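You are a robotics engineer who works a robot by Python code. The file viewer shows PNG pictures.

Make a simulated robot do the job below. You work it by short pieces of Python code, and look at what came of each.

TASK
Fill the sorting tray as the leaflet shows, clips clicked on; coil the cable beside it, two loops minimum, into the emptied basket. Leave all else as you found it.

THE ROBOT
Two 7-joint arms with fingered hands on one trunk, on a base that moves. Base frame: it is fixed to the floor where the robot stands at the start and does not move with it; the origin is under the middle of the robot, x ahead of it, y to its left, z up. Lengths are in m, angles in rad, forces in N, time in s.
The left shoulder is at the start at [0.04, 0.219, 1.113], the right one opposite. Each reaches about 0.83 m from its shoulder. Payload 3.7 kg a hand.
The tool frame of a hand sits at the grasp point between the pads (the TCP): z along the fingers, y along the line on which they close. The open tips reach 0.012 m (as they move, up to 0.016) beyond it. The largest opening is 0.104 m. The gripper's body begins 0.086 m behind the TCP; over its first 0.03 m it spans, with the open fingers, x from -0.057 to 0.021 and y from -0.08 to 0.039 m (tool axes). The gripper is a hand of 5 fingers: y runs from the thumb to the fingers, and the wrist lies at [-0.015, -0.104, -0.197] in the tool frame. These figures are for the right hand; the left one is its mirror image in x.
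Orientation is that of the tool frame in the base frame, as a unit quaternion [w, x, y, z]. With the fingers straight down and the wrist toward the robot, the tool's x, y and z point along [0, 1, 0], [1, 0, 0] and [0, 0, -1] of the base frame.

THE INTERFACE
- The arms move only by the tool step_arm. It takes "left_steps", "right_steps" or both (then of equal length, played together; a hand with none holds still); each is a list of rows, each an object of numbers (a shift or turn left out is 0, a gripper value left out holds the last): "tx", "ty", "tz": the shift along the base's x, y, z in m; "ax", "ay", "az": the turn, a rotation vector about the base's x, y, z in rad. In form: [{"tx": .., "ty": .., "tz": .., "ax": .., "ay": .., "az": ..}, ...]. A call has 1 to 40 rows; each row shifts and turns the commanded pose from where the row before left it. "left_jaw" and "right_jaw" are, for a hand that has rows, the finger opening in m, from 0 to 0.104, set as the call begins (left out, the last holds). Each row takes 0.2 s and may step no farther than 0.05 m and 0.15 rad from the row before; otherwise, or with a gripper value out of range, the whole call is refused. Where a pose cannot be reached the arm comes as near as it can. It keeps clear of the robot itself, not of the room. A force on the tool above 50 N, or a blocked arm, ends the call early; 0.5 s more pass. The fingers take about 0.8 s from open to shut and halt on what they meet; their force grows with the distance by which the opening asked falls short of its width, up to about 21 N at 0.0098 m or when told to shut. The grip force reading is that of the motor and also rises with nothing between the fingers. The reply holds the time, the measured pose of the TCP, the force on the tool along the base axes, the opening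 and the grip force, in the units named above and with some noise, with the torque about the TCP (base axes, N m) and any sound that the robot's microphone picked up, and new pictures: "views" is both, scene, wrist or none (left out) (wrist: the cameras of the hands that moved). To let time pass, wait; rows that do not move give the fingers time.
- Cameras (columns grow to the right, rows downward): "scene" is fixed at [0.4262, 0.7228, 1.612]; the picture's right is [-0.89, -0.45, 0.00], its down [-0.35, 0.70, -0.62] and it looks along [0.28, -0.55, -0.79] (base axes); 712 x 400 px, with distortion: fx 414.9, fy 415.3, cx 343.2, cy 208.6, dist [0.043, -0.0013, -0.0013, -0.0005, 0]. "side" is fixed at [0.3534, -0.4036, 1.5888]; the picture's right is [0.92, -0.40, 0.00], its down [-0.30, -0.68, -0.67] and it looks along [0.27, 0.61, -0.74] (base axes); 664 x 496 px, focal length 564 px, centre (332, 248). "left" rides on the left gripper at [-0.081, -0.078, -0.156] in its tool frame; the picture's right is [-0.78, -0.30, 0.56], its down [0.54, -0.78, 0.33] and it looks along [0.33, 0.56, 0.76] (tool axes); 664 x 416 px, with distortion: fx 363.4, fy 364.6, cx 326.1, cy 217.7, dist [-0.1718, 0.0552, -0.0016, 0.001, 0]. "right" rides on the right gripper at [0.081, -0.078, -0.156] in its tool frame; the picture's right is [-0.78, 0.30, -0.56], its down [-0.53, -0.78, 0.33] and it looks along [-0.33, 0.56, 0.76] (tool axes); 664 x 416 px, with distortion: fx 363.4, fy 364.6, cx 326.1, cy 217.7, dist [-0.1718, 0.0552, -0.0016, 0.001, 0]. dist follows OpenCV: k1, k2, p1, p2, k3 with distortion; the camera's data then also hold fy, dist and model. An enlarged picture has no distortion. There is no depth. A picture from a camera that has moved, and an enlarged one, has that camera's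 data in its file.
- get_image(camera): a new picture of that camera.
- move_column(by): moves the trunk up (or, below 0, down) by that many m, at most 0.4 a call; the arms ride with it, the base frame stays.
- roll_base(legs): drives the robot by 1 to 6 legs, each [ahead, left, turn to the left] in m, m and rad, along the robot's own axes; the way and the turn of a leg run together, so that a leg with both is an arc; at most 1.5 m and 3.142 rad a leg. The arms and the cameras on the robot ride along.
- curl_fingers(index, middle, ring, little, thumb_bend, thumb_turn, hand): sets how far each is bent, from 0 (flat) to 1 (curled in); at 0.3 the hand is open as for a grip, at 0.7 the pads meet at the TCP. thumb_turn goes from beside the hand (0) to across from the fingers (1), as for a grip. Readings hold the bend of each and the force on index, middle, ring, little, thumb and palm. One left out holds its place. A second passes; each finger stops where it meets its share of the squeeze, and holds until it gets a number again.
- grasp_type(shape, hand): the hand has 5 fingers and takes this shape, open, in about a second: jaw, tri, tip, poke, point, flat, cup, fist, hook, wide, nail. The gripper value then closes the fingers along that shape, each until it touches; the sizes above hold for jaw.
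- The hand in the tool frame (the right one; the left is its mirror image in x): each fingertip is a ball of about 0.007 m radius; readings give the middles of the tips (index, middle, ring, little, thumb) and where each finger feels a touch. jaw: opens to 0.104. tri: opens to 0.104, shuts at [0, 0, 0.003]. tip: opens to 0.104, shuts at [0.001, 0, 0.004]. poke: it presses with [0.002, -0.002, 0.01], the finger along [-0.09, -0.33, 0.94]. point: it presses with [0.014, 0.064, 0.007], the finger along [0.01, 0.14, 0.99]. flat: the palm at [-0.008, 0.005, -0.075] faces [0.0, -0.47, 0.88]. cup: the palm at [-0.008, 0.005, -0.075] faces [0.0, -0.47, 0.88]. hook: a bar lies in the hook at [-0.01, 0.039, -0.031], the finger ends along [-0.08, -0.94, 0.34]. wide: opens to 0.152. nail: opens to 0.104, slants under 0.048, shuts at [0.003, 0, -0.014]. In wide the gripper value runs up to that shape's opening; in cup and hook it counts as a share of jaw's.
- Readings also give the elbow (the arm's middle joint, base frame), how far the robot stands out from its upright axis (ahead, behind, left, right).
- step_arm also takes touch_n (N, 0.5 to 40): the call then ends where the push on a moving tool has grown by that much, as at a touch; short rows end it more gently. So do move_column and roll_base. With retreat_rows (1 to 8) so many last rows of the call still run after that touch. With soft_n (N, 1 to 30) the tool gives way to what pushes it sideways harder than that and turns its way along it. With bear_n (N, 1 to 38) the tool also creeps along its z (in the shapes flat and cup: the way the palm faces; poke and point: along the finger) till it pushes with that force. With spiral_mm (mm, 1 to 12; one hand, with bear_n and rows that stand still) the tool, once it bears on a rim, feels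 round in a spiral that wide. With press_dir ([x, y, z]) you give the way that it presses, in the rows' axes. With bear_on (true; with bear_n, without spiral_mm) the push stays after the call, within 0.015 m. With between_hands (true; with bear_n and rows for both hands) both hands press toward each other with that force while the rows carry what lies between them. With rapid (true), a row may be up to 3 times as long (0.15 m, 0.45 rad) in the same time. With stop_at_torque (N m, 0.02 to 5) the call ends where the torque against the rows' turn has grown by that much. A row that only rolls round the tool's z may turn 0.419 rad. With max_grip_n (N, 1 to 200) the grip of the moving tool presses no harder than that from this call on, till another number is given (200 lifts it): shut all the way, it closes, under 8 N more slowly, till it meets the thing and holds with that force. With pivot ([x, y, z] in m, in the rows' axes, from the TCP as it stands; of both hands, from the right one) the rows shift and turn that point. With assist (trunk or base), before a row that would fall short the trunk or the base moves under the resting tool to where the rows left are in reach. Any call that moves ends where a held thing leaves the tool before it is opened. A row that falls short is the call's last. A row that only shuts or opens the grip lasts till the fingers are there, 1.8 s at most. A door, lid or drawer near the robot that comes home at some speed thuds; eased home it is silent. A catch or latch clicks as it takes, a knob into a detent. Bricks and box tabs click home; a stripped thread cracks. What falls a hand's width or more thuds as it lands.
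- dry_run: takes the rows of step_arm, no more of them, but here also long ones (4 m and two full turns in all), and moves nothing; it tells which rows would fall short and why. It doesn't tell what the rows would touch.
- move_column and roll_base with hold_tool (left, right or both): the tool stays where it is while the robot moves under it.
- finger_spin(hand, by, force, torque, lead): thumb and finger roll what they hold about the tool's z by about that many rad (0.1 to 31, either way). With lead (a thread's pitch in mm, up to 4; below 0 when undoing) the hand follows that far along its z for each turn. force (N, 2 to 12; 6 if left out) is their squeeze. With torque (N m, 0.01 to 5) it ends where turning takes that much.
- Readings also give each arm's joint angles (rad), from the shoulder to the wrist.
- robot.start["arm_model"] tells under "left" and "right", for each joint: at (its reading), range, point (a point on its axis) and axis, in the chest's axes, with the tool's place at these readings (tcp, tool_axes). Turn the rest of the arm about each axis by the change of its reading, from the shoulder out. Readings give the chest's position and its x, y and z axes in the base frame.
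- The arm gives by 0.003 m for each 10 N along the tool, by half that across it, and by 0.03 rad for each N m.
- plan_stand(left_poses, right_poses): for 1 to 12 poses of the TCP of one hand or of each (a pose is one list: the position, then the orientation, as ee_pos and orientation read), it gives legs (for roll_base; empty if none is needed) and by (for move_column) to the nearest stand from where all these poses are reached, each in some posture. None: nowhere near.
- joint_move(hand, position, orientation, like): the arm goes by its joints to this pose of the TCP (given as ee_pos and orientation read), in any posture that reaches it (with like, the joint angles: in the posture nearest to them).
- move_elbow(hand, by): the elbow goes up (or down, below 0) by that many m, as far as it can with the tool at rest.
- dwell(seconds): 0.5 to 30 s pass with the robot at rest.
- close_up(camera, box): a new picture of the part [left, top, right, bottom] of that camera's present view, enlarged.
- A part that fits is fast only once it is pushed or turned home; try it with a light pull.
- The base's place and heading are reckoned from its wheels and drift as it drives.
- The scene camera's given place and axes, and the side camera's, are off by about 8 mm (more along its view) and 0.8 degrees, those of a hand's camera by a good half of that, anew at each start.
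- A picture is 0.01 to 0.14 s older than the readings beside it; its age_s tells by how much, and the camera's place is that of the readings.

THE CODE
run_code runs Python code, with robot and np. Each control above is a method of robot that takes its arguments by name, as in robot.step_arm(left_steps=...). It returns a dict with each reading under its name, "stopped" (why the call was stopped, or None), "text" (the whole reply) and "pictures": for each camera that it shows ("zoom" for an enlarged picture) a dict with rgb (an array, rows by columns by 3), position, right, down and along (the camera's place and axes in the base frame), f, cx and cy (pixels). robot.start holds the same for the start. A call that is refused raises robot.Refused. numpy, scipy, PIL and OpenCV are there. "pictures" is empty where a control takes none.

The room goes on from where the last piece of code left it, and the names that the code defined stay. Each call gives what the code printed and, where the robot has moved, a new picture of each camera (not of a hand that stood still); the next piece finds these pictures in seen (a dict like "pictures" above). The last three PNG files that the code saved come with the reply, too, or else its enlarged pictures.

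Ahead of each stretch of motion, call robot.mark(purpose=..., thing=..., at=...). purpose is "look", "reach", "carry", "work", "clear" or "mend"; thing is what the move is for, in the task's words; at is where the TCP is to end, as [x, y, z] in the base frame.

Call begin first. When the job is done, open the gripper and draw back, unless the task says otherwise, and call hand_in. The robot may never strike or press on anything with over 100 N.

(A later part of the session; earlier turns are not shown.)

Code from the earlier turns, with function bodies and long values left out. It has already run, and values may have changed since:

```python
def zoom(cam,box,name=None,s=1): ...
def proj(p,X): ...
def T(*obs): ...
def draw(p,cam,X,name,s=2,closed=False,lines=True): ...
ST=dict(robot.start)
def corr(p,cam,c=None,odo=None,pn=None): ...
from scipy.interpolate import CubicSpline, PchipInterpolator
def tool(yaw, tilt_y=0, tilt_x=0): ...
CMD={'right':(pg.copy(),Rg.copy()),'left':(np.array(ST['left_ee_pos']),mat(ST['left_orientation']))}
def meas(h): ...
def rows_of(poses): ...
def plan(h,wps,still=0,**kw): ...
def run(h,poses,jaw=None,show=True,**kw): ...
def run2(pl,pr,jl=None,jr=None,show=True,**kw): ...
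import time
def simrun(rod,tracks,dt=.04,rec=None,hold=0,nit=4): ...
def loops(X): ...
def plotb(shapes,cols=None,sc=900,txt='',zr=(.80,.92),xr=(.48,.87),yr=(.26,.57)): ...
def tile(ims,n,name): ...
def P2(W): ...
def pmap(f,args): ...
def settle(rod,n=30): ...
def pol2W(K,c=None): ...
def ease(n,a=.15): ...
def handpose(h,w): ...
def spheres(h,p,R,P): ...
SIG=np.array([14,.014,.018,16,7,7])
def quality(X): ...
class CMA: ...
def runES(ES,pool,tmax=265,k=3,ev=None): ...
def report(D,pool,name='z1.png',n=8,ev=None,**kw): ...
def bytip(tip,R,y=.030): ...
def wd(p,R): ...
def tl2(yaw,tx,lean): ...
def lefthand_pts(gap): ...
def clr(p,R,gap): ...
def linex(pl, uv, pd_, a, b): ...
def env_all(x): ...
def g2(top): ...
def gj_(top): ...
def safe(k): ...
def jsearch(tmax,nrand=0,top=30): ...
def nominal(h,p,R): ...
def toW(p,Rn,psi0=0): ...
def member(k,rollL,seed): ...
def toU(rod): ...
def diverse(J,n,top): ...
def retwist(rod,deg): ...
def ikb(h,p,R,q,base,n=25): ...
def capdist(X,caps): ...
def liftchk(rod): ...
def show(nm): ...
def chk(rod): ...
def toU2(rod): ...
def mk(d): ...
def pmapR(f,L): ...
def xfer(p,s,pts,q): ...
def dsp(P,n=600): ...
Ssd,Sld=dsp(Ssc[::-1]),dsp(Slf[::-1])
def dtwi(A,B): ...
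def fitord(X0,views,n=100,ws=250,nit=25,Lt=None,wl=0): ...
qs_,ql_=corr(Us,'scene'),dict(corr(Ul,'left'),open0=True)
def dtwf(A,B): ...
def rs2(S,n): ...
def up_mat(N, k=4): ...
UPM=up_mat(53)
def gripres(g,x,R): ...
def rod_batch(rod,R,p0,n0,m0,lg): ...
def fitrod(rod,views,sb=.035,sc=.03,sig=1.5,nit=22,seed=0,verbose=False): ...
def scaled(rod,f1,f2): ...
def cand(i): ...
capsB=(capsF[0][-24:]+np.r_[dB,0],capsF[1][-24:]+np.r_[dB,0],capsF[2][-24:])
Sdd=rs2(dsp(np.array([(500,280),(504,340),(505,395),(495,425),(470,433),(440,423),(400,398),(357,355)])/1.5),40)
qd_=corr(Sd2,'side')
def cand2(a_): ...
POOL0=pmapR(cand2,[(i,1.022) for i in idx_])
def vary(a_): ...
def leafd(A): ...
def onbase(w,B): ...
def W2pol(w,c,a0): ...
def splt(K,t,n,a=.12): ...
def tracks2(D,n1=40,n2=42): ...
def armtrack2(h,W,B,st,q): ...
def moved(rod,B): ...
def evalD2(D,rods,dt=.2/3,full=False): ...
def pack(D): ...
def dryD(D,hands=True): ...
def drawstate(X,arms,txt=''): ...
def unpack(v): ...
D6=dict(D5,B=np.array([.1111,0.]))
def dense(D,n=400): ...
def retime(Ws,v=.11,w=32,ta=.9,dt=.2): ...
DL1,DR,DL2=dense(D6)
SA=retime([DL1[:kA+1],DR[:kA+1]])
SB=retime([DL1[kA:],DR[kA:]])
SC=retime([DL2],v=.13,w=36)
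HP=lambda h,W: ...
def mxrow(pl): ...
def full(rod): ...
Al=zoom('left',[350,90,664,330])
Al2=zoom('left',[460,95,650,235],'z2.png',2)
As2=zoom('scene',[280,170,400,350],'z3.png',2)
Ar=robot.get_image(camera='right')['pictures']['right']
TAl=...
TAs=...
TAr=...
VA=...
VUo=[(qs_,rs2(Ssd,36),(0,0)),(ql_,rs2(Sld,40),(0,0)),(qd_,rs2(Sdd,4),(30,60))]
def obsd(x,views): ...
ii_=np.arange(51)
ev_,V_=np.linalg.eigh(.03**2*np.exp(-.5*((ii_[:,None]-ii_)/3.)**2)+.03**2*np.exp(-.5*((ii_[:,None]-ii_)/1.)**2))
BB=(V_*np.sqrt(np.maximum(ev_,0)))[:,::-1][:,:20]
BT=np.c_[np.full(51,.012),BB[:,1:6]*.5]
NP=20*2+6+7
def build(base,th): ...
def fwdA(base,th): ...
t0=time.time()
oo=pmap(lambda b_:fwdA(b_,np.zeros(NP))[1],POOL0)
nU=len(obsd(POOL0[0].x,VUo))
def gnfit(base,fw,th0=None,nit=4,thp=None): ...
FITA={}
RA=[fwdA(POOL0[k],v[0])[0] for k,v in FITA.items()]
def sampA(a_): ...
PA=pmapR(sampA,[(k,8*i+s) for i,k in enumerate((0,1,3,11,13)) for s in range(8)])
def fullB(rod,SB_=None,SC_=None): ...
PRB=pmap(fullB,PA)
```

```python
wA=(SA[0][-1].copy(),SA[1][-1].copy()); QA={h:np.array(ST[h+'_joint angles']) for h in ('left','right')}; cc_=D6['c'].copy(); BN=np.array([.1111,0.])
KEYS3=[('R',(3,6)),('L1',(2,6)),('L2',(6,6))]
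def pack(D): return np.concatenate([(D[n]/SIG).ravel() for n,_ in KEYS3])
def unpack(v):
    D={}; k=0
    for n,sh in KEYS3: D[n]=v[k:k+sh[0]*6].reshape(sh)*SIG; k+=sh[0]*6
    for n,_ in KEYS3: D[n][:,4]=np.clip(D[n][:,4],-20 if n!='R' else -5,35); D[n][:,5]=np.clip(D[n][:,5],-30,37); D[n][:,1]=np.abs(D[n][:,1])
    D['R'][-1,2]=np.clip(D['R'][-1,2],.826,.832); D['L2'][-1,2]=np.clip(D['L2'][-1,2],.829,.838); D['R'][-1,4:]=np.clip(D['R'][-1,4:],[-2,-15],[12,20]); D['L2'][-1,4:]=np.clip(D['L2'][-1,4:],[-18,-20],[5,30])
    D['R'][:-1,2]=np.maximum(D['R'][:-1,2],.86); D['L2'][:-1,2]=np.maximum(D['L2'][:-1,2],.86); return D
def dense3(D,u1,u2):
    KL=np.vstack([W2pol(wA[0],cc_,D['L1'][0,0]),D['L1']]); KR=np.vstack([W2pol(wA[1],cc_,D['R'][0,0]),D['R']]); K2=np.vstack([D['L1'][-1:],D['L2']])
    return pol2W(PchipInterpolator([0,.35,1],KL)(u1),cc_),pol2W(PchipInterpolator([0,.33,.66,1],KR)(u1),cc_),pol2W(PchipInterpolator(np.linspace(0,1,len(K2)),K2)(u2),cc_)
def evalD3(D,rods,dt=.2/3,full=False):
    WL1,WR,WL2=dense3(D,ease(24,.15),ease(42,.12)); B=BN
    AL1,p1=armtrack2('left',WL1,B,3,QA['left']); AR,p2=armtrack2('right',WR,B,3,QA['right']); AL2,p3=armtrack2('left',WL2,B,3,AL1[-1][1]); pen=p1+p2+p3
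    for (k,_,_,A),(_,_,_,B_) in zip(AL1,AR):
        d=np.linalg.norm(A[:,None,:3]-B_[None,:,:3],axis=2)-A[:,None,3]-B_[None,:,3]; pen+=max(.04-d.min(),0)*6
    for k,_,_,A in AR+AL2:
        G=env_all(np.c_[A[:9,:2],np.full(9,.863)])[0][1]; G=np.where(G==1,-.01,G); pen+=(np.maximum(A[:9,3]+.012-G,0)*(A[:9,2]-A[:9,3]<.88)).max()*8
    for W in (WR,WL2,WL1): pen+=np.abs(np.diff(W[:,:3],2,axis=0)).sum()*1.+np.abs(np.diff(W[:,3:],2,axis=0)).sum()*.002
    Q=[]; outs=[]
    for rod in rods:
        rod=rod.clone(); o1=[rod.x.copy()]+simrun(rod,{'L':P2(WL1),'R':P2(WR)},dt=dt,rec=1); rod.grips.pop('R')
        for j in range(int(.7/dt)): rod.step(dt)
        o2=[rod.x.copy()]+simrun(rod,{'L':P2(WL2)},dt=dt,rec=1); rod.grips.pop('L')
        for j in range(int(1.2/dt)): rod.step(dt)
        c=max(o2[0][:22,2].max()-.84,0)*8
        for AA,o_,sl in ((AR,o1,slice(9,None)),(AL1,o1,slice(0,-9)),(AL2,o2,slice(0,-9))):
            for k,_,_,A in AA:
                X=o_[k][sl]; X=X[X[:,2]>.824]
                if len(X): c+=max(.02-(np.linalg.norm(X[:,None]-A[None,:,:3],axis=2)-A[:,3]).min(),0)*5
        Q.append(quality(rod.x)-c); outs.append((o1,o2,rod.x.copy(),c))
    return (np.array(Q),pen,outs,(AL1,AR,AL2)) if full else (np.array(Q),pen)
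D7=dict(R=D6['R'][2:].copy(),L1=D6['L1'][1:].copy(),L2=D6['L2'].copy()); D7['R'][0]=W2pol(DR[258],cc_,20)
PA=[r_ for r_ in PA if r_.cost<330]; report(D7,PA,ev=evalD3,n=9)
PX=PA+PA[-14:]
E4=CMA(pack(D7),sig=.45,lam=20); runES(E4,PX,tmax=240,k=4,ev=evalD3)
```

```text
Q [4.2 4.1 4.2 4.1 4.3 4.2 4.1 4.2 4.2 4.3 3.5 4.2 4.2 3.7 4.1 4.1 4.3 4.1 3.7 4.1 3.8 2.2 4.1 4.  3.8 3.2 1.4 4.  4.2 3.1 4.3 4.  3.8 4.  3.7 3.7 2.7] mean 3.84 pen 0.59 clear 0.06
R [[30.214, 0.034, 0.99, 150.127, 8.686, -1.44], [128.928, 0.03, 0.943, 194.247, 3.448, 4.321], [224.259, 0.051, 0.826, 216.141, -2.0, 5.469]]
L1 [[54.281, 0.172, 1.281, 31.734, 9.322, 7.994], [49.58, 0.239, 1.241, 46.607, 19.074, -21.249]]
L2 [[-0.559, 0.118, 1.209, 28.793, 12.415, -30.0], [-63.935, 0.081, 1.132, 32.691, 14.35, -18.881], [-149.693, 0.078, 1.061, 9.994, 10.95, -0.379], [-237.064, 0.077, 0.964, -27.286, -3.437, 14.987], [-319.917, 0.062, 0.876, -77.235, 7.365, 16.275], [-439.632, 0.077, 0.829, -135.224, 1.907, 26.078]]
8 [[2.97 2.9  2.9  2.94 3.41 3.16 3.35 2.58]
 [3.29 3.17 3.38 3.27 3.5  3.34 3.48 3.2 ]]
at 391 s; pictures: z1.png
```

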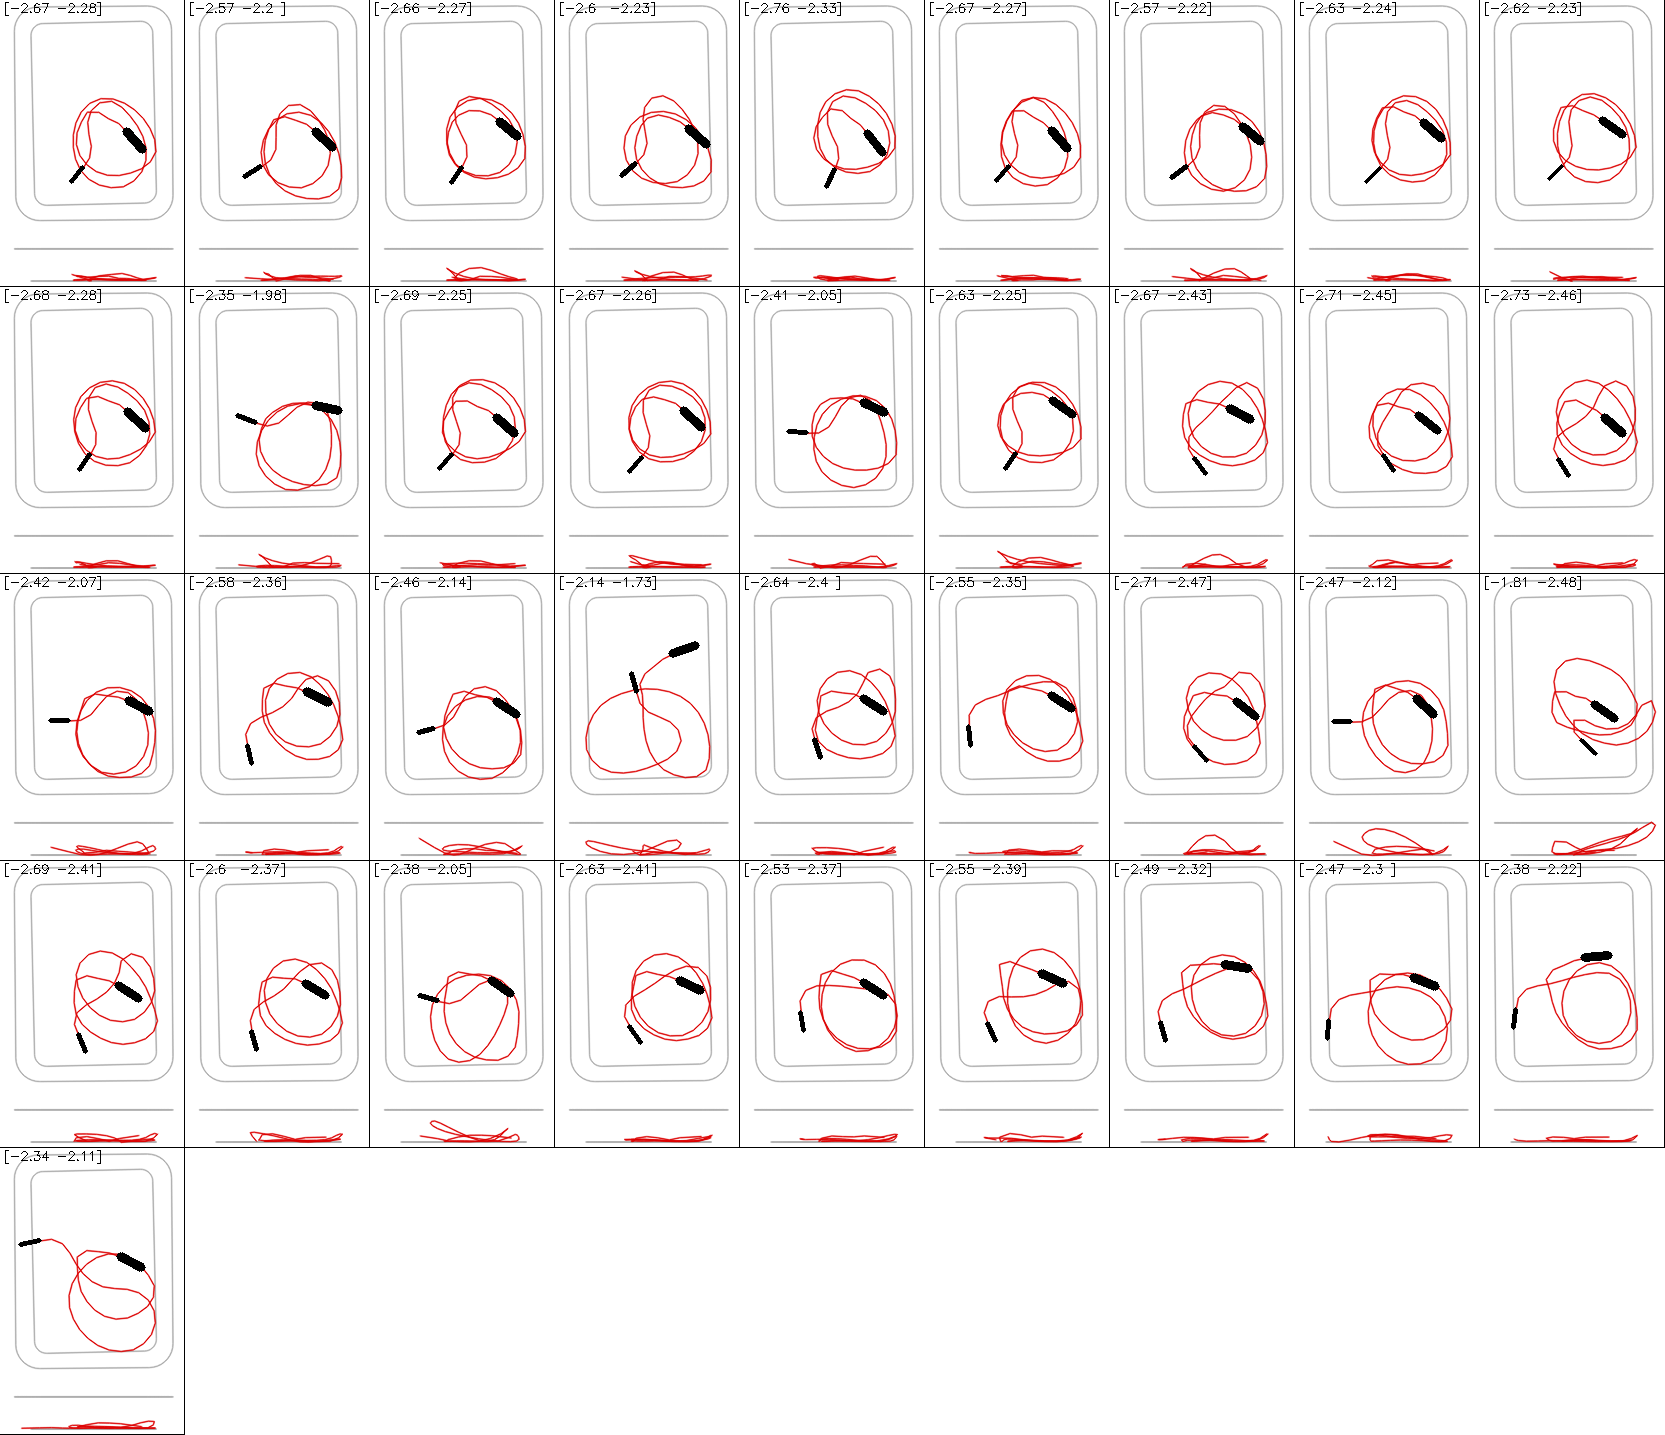

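```python
runES(E4,PX,tmax=280,k=4,ev=evalD3)
```

```text
17 [[3.16 3.35 2.58 2.81 3.   2.58 2.99 3.14 2.65 3.46 2.72 3.07]
 [3.34 3.48 3.2  3.31 3.25 3.32 3.33 3.46 3.34 3.78 3.29 3.33]]
at 391 s; pictures: none, as the robot has not moved
```

```python
runES(E4,PX,tmax=280,k=4,ev=evalD3)
```

```text
26 [[3.46 2.72 3.07 2.5  3.05 2.64 2.76 2.51 2.42 2.85 3.34 3.13]
 [3.78 3.29 3.33 3.31 3.47 3.19 3.15 3.07 3.17 3.26 3.56 3.53]]
at 391 s; pictures: none, as the robot has not moved
```

```python
E4.sig=.33; runES(E4,PX,tmax=280,k=4,ev=evalD3)
```

```text
35 [[2.85 3.34 3.13 2.86 3.31 3.07 2.67 3.21 2.87 2.69 3.16 2.41]
 [3.26 3.56 3.53 3.49 3.51 3.52 3.28 3.57 3.33 3.32 3.55 3.29]]
at 391 s; pictures: none, as the robot has not moved
```

```python
runES(E4,PX,tmax=250,k=4,ev=evalD3); D8=unpack(E4.m); report(D8,PA,ev=evalD3,n=9)
```

```text
43 [[2.87 2.69 3.16 2.41 3.03 2.97 2.81 2.96 3.39 3.54 2.75 2.51]
 [3.33 3.32 3.55 3.29 3.25 3.41 3.31 3.37 3.51 3.62 3.26 3.38]]
Q [4.2 4.  4.3 4.1 4.3 4.1 4.1 4.3 3.8 4.3 3.9 4.3 4.4 3.8 4.3 4.4 4.3 4.4 3.8 4.3 3.9 3.9 4.2 4.2 4.1 3.7 3.7 4.3 4.4 3.9 4.4 4.2 4.2 4.1 3.6 3.4 3.7] mean 4.09 pen 0.58 clear 0.02
R [[29.737, 0.029, 1.009, 154.744, 5.799, 7.855], [129.826, 0.019, 0.925, 227.89, -2.317, 11.47], [240.254, 0.071, 0.826, 222.81, -2.0, -0.678]]
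L1 [[55.687, 0.169, 1.286, 39.944, 15.151, 4.147], [50.613, 0.215, 1.242, 39.271, 20.974, -19.643]]
L2 [[14.58, 0.121, 1.185, 30.515, 15.347, -27.085], [-61.577, 0.088, 1.11, 14.362, 8.203, -22.058], [-141.646, 0.073, 1.062, -5.095, 2.669, 2.309], [-238.245, 0.07, 0.979, -34.851, -0.991, 15.065], [-345.373, 0.06, 0.886, -76.501, 4.292, 21.211], [-446.833, 0.078, 0.838, -144.182, 1.566, 30.0]]
at 391 s; pictures: z1.png
```

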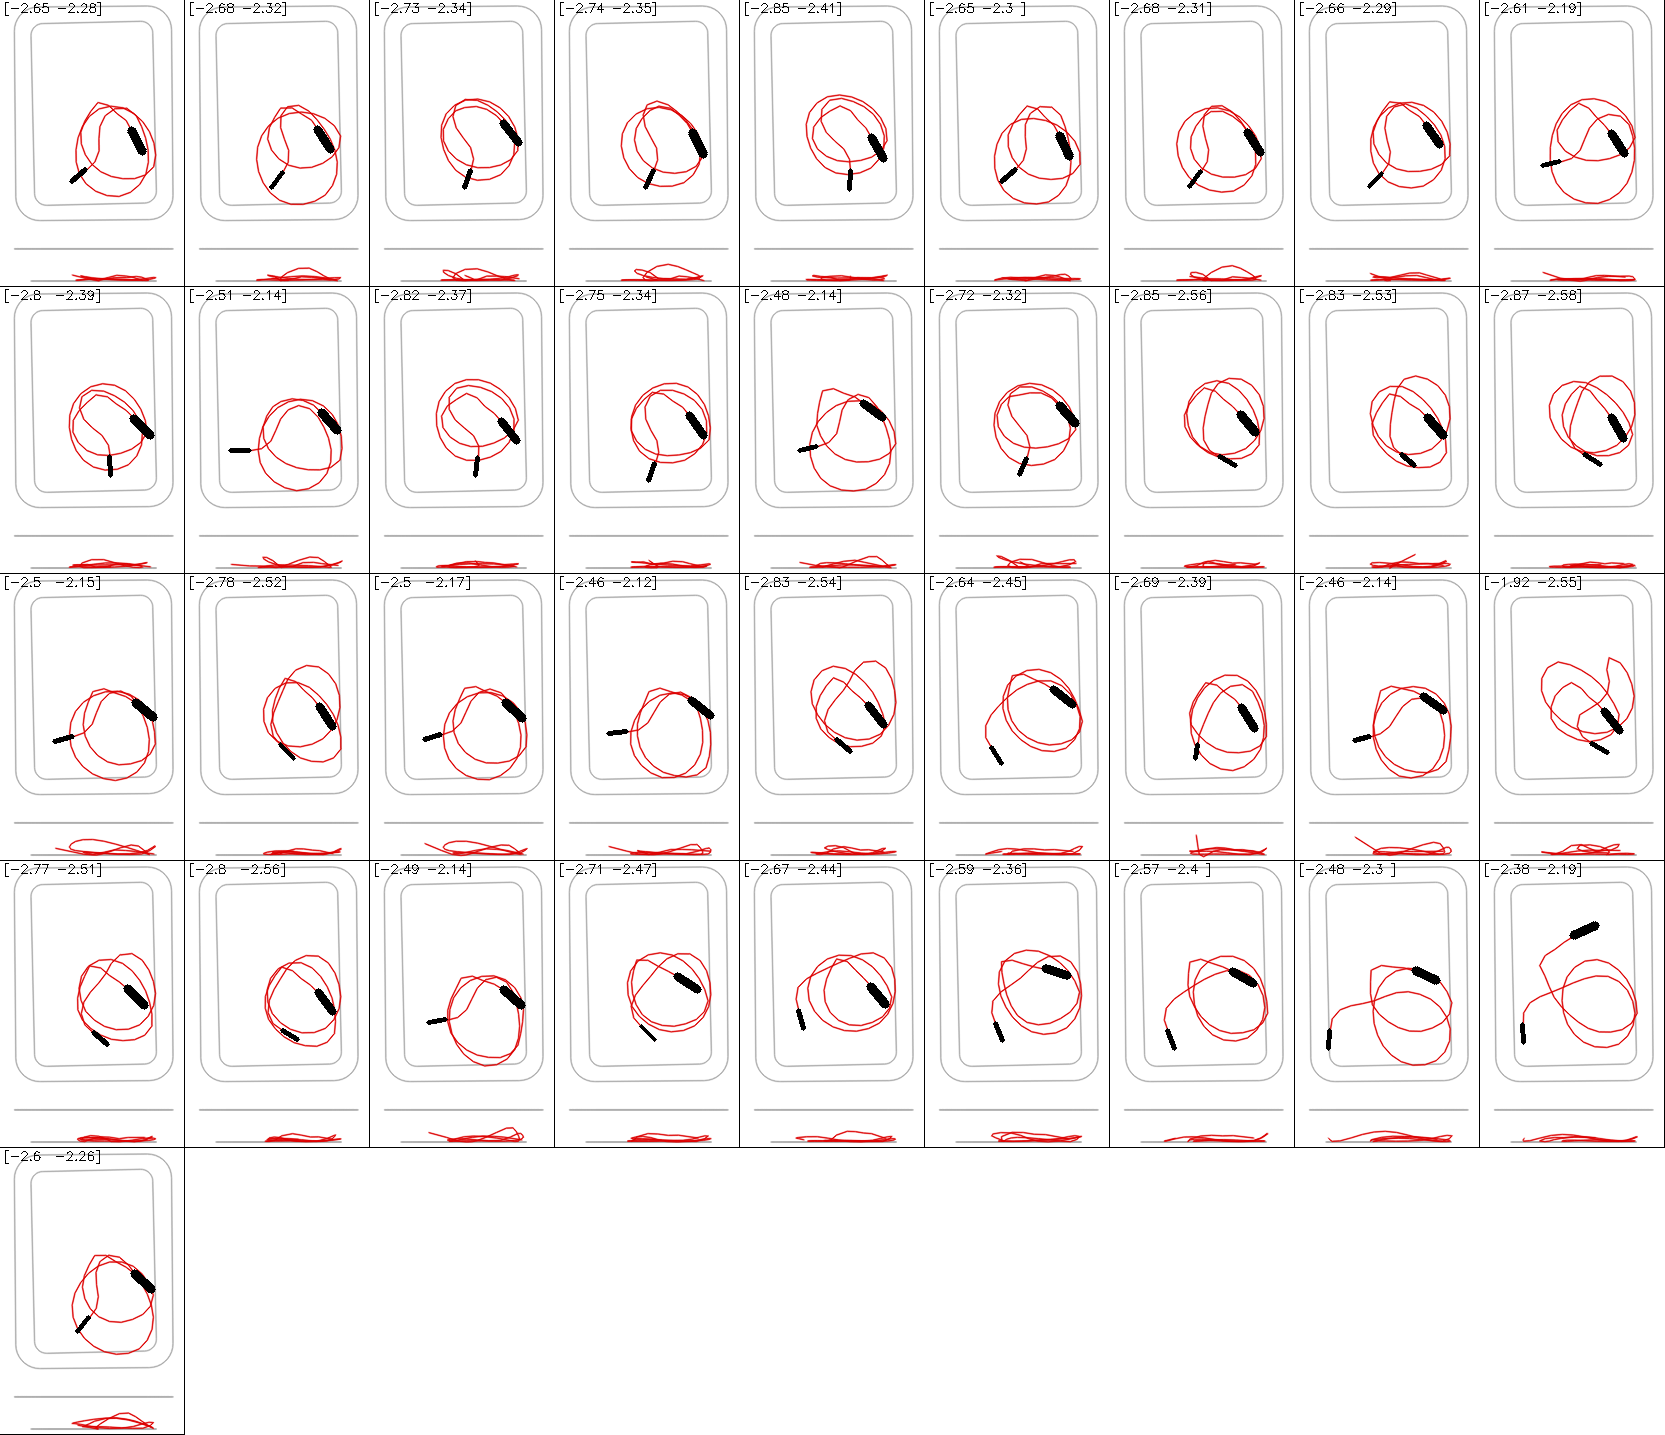

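```python
pR_,RR_=meas('right'); KN=[]
for a_,b_,rad in (((495,222),(654,226),.011),((555,55),(698,160),.014),((200,315),(515,205),.009),((88,275),(474,152),.010),((440,45),(668,105),.02),((60,135),(497,65),.012)):
    X,e=T(('left',Al2,2,*a_),('scene',As2,2,*b_)); KN.append(np.r_[RR_.T@(X-pR_),rad]); print(np.round(KN[-1],4),np.round(e,4))
KN=np.array(KN); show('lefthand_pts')
def wallclr(P,rad):
    # distance to the basket's inner wall and rim
    A,B_,rc=capsB; D_=B_-A; t=np.clip(((P[:,None]-A)*D_).sum(2)/(D_*D_).sum(1),0,1); dr=(np.linalg.norm(P[:,None]-A-t[...,None]*D_,axis=2)).min(1)-.009-rad
    G=env_all(P)[0][1]*.958-rad; return np.minimum(dr,G)
u_=np.linspace(0,1,401); DL1,DR,DL2=dense3(D8,u_,u_)
for op in (0,.009):
    K_=KN.copy(); K_[[0,1,4],1]-=op*np.array([.8,.4,.3]); K_[[2,3],1]+=op*np.array([.8,.5])
    print(op,[np.round(wallclr(handpose('right',w)[0]+K_[:,:3]@handpose('right',w)[1].T,K_[:,3])*1000).tolist() for w in DR[[340,370,400]]])
for gap in (.006,.022):
    P_,r_=lefthand_pts(gap); print(gap,[round(wallclr(handpose('left',w)[0]+P_@handpose('left',w)[1].T,r_).min()*1000) for w in DL2[300::10]])
print(np.round(DR[-1],3),np.round(DL2[-1],3))
```

```text
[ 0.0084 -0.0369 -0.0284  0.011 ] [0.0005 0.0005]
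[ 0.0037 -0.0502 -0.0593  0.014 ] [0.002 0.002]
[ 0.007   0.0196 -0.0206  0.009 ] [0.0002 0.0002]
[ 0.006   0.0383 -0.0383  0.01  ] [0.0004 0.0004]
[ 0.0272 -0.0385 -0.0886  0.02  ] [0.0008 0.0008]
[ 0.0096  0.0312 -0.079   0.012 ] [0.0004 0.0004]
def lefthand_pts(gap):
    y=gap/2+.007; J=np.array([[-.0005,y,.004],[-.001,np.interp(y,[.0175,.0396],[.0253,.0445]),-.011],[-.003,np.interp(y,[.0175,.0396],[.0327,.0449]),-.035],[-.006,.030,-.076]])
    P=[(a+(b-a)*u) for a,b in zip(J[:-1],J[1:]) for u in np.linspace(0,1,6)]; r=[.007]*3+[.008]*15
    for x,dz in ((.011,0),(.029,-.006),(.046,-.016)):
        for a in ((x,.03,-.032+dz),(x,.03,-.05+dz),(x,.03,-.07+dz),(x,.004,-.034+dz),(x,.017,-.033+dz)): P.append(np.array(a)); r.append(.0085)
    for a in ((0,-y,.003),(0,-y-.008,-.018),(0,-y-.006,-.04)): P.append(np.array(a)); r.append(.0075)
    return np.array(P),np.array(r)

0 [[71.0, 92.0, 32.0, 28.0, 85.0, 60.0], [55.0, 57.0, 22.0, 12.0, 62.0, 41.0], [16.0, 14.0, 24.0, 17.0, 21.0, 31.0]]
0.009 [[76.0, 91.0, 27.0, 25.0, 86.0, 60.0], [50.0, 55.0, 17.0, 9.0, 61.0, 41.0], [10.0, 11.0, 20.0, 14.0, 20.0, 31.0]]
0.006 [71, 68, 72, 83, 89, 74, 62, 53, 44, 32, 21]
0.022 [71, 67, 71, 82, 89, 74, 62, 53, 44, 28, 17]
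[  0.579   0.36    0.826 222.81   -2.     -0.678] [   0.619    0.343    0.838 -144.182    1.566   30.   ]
at 391 s; pictures: none, as the robot has not moved
```

```python
SB=retime([DL1,DR]); SC=retime([DL2],v=.13,w=36)
pl,pr=HP('left',SB[0]),HP('right',SB[1]); print(len(pl),mxrow([CMD['left']]+pl[1:]),mxrow([CMD['right']]+pr[1:]))
PRB=pmap(fullB,PA); print(np.round([quality(p[-1]) for p in PRB],1))
d=robot.dry_run(left_steps=rows_of([CMD['left']]+pl[1:]),right_steps=rows_of([CMD['right']]+pr[1:])); print(d['text'])
if d['text'].startswith('every row is in reach') and np.mean([quality(p[-1]) for p in PRB])>3.9:
    robot.mark(purpose='work',thing='loose cable (first loop)',at=[float(x) for x in pr[-1][0]])
    r=run2([CMD['left']]+pl[1:],[CMD['right']]+pr[1:]); print(r['left_touch'],r['right_touch'])
```

```text
33 (np.float64(0.0063), np.float64(0.049)) (np.float64(0.0217), np.float64(0.116))
[4.1 4.3 4.3 4.2 4.3 4.1 4.1 4.2 3.7 4.4 3.9 4.3 4.4 3.9 3.5 4.3 4.2 4.4 4.  4.4 3.9 4.  4.3 4.1 4.1 3.8 3.7 4.3 4.4 4.  4.3 4.2 4.2 4.1 2.8 3.4 4.1]
every row is in reach
left fingertips at the last pose, as now bent (base frame): [[0.755, 0.579, 1.244], [0.725, 0.602, 1.294], [0.733, 0.613, 1.306], [0.738, 0.622, 1.315], [0.745, 0.594, 1.239]]
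right fingertips at the last pose, as now bent (base frame): [[0.57, 0.362, 0.833], [0.584, 0.362, 0.876], [0.597, 0.372, 0.884], [0.607, 0.379, 0.889], [0.583, 0.349, 0.833]]
left t 397.6 pos [0.747, 0.5911, 1.2432] rpy [ 21.7 -18.3 -58. ] F [0.9, 0.5, 0.2] M [-0.01, -0.02, 0.01] gap 0.004 g 3.7 [2.6, 0.0, 0.1, 0.1, 2.7, 0.0] q [ 1.89  1.11 -1.43  1.46  1.95 -1.02 -0.72]
right t 397.6 pos [0.5767, 0.3607, 0.8183] rpy [ -1.8  -0.6 133.1] F [0.5, -0.3, 0.3] M [-0.03, -0.01, 0.0] gap 0.0022 g 5.4 [5.5, 0.0, 0.0, 0.0, 5.5, 0.0] q [ 1.17  0.1  -1.59  1.12  1.9  -1.18 -1.48]
  | left joints allow a turn about the tool's z of: [1.571, -3.665]
  | right joints allow a turn about the tool's z of: [0.873, -1.047]
left err mm [-0.8 -1.3  0.1]
right err mm [-0.2 -1.8 -0.1]
[[-0.0012, 0.0082, 0.004], None, None, None, [-0.0001, 0.0008, 0.0024]] [[-0.0008, 0.001, -0.0082], None, None, None, [-0.0008, -0.0079, -0.0064]]
at 398 s; pictures: scene, right, left, side
```

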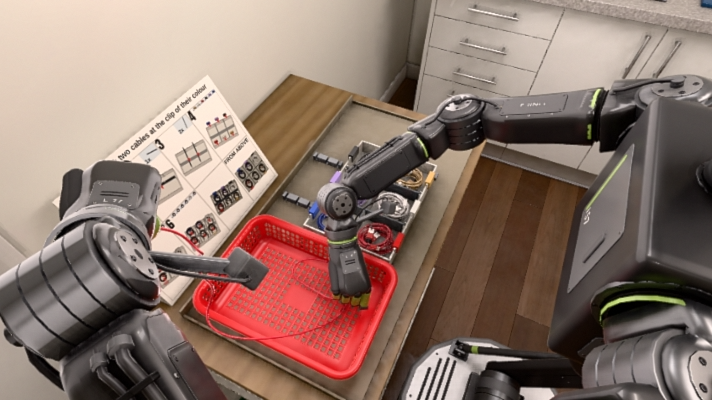

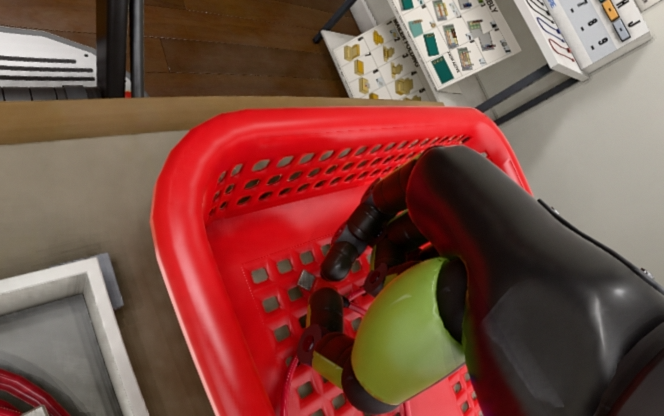

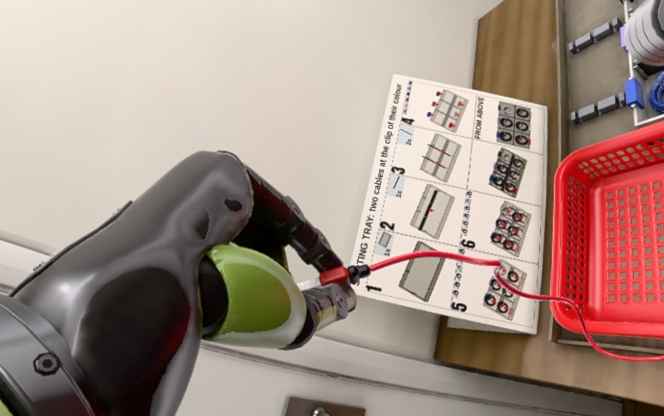

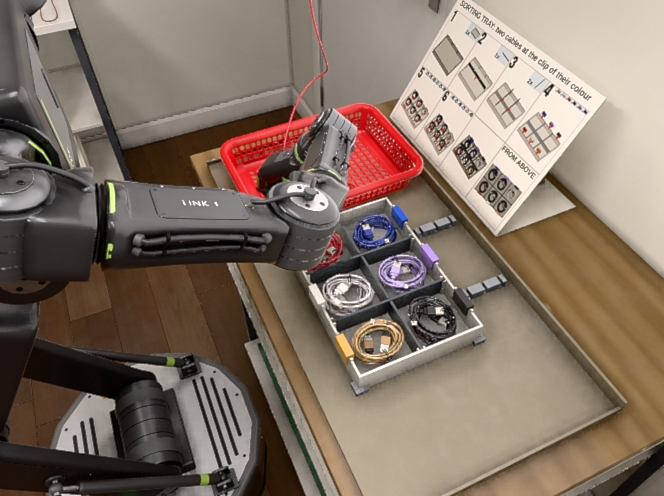

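```python
Lp3=zoom('left',[250,200,450,330],'z1.png',1.5)
Bs3=zoom('scene',[190,215,400,385],'z2.png',2); draw(Bs3,'scene',[p[0] for p in PRB[::3]],'z3.png')
print(r['left_fingertips'],r['left_bend'])
```

```text
[[-0.0005, 0.0144, 0.0035], [0.0083, -0.0043, -0.0547], [0.0254, -0.005, -0.0615], [0.0368, -0.0068, -0.0678], [-0.0009, -0.0047, 0.0029]] [0.64, 0.98, 1.0, 1.0, 0.7, 1.0]
at 398 s; pictures: z1.png, z2.png, z3.png
```

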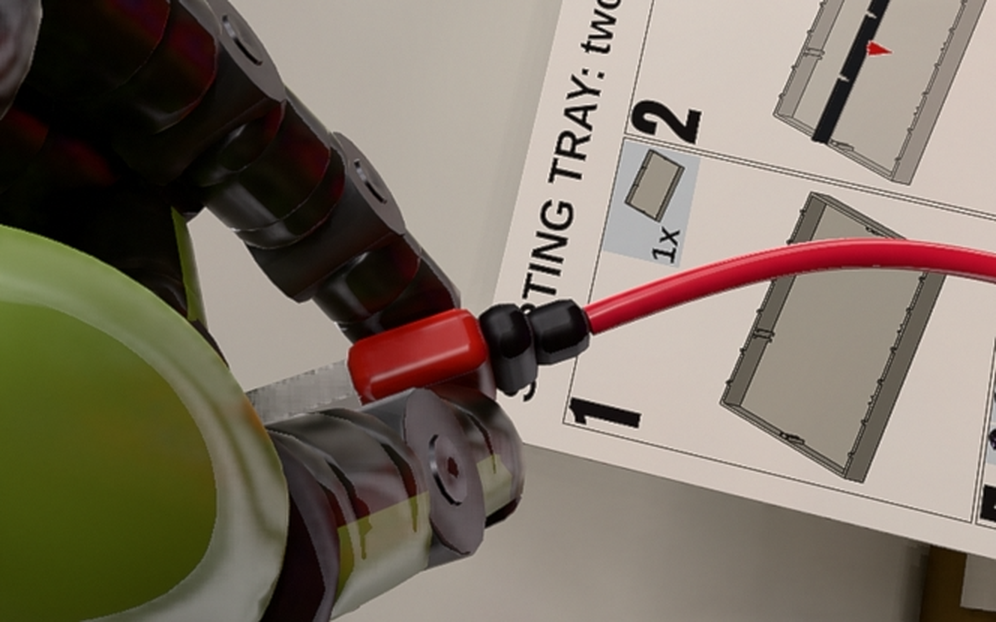

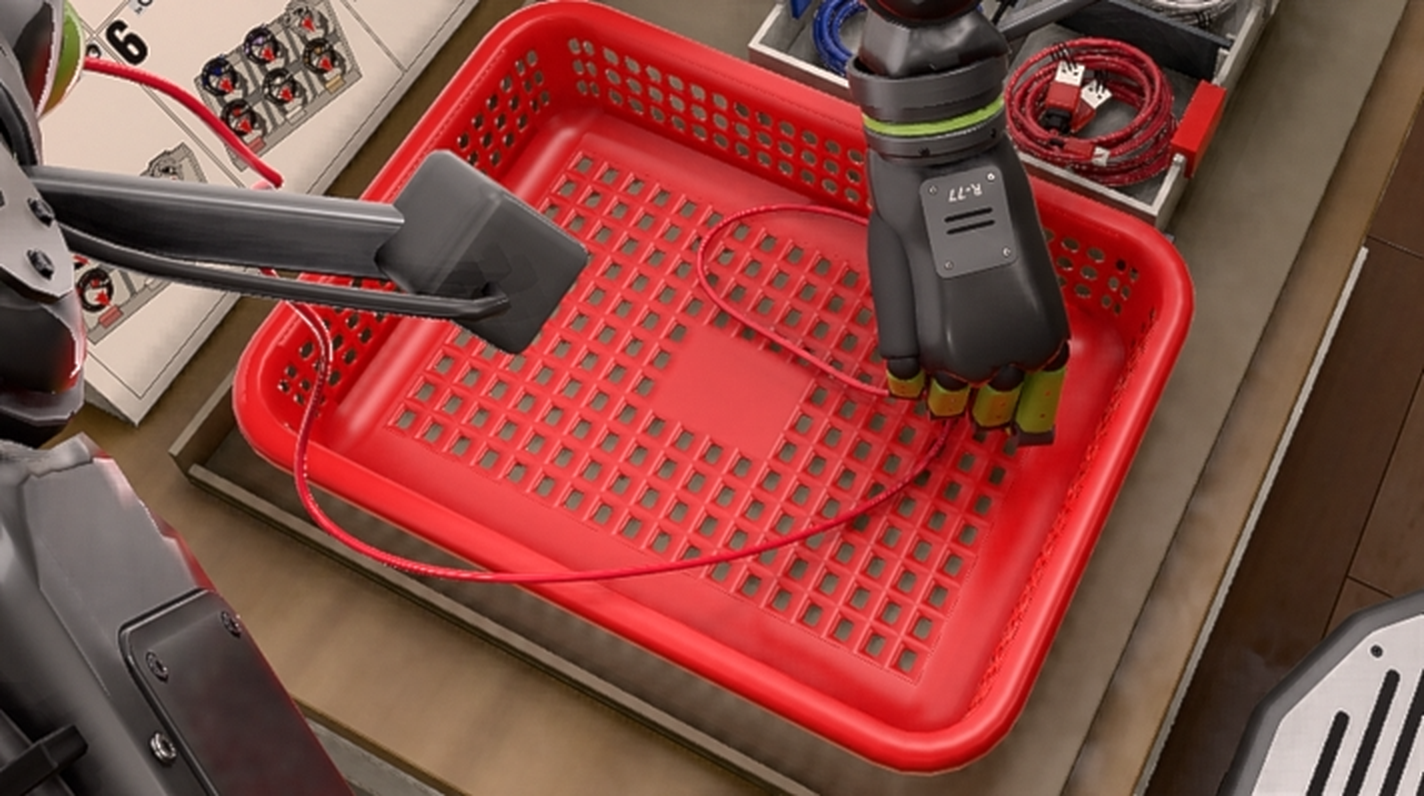

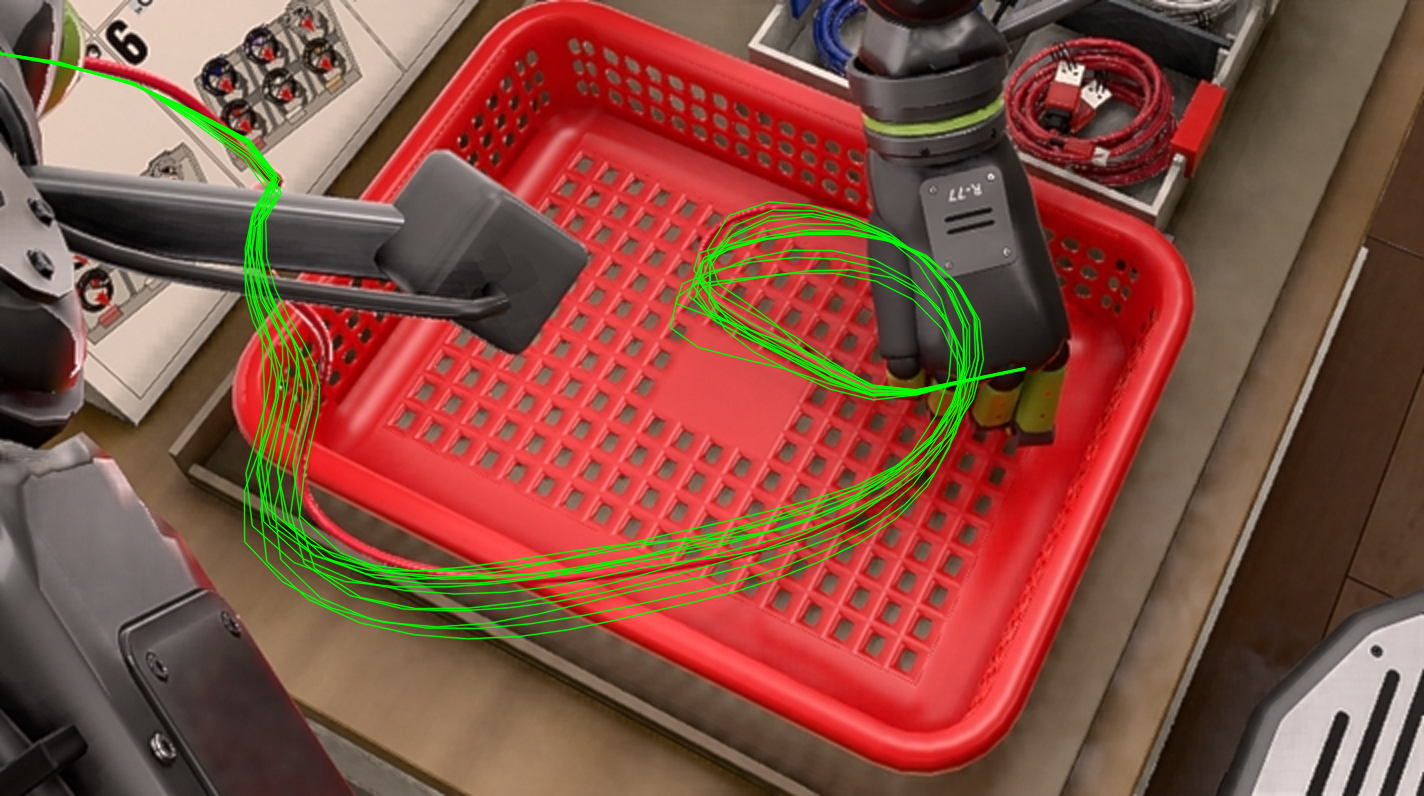

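```python
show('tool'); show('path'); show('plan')
pr0,Rr0=CMD['right']
def campic(h,p,R):
    s=1 if h=='right' else -1; q=dict(Ar); q['position']=p+R@[.081*s,-.078,-.156]; q['right']=R@[-.78,.30*s,-.56*s]; q['down']=R@[-.535*s,-.78,.33]; q['along']=R@[-.33*s,.56,.76]; return q
Q,pen,outs,(AL1,AR,AL2)=evalD3(D8,PA[:1],full=True)
for P_,yw in (([.53,.05,1.05],25),([.53,.05,1.05],45),([.52,.0,1.04],35),([.55,.08,1.03],40)):
    R_=tool(yw); q,e,Pj=ikb('right',np.array(P_),R_,np.array([1.3,.7,-1.6,1.9,1.2,-1.2,.8]),(0,.1111,0,0)); A=spheres('right',np.array(P_),R_,Pj)
    dm=min((np.linalg.norm(A[:,None,:3]-a_[3][None,:,:3],axis=2)-A[:,None,3]-a_[3][None,:,3]).min() for a_ in AL2)
    print(P_,yw,np.round(q,2),round(e,4),'elbow',np.round(Pj[3],2),'clear',round(dm,3),np.round(proj(campic('right',np.array(P_),R_),[[.62,.38,.815],[.56,.43,.815],[.68,.33,.815]])).tolist())
```

```text
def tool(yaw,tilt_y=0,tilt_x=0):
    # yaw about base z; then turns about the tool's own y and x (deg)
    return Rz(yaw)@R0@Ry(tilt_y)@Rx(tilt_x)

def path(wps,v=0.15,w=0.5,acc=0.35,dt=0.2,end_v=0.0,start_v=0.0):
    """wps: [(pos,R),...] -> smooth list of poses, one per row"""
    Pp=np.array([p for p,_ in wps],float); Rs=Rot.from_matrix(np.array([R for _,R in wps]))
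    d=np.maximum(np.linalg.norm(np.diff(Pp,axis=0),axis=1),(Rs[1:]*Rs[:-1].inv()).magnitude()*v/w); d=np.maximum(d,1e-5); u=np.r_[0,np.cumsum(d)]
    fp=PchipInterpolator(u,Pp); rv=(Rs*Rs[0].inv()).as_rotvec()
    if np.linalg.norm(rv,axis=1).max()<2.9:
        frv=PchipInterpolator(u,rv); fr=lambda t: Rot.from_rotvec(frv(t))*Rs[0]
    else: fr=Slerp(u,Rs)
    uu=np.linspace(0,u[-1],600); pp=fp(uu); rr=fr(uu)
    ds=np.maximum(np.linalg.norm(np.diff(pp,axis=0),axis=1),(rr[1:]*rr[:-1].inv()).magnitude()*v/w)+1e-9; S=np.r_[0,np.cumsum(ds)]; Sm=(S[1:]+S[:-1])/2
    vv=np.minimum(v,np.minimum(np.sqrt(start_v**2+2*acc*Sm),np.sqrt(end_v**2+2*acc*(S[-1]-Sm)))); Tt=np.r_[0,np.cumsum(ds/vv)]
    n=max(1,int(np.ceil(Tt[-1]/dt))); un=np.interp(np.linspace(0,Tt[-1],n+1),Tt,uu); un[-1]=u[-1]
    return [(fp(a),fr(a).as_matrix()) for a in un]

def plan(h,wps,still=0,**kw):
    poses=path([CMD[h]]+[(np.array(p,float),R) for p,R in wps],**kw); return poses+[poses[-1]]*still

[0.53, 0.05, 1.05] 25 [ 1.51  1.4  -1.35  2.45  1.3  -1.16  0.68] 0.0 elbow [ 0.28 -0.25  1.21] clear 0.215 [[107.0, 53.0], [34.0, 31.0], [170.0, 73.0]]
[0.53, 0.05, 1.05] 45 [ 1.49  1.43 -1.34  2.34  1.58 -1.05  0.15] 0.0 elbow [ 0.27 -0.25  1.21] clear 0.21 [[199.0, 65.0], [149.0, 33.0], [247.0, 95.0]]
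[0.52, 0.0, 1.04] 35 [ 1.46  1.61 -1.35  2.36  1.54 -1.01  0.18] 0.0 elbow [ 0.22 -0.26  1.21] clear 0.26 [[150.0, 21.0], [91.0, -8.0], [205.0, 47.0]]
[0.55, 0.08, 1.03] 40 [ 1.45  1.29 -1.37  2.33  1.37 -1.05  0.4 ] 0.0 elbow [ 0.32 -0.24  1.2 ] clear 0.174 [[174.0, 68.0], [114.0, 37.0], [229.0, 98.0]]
at 398 s; pictures: none, as the robot has not moved
```

```python
PK=np.array([.56,.05,1.04])
ps_=plan('right',[(pr0+[0,0,.05],Rr0),(pr0+[0,-.012,.12],tool(128)),([.57,.24,1.01],tool(100)),(PK,tool(52))],v=.2,w=.68,acc=.25)
ps_=[ps_[0]]*2+ps_; print(len(ps_),mxrow(ps_)); d=robot.dry_run(right_steps=rows_of(ps_)); print(d['text'])
if d['text'].startswith('every row is in reach'):
    robot.mark(purpose='clear',thing='loose cable (small plug end)',at=[float(x) for x in PK])
    r=run('right',ps_,jaw=.018)
```

```text
20 (np.float64(0.0391), np.float64(0.133))
every row is in reach
right fingertips at the last pose, as now bent (base frame): [[0.561, 0.056, 1.054], [0.564, 0.041, 1.098], [0.576, 0.029, 1.105], [0.585, 0.021, 1.11], [0.55, 0.04, 1.055]]
right t 403.4 pos [0.5587, 0.0478, 1.0403] rpy [ 0.1 -0.3 52.3] F [0.0, 0.1, -0.9] M [0.02, 0.0, 0.01] gap 0.0179 g 0.0 [0.1, 0.0, 0.1, 0.0, 0.0, 0.0] q [ 1.53  1.36 -1.44  2.19  1.67 -0.99 -0.09]
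  | right joints allow a turn about the tool's z of: [2.618, -3.142]
   err mm [-1.3 -2.2  0.3] deg [ 0.33 -0.11  0.3 ]
at 403 s; pictures: scene, right, side
```

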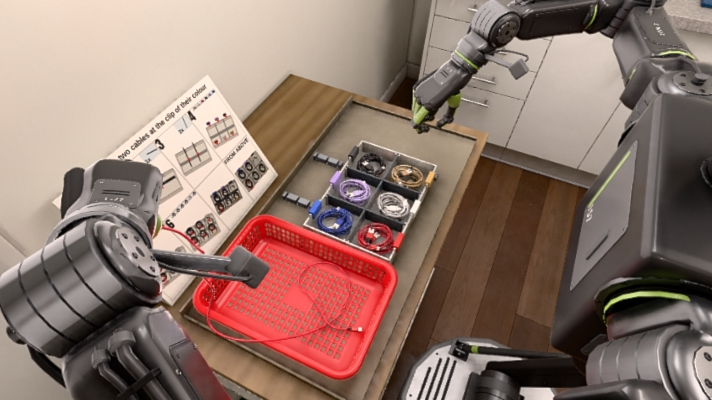

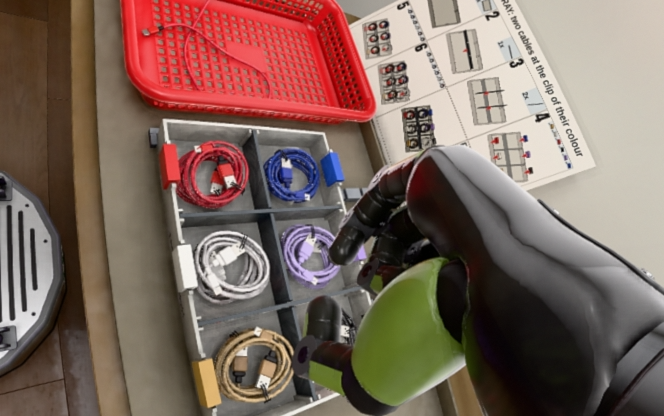

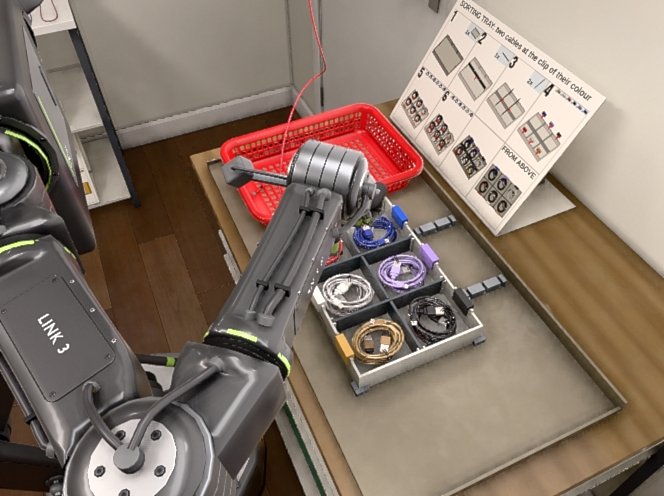

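```python
Cs=zoom('scene',[190,215,400,385],'z1.png',2); Cr=zoom('right',[120,0,300,110],'z2.png',2); Cd=zoom('side',[230,0,400,175],'z3.png',1.5); Cl=robot.get_image(camera='left')['pictures']['left']
```

```text
at 403 s; pictures: z1.png, z2.png, z3.png
```

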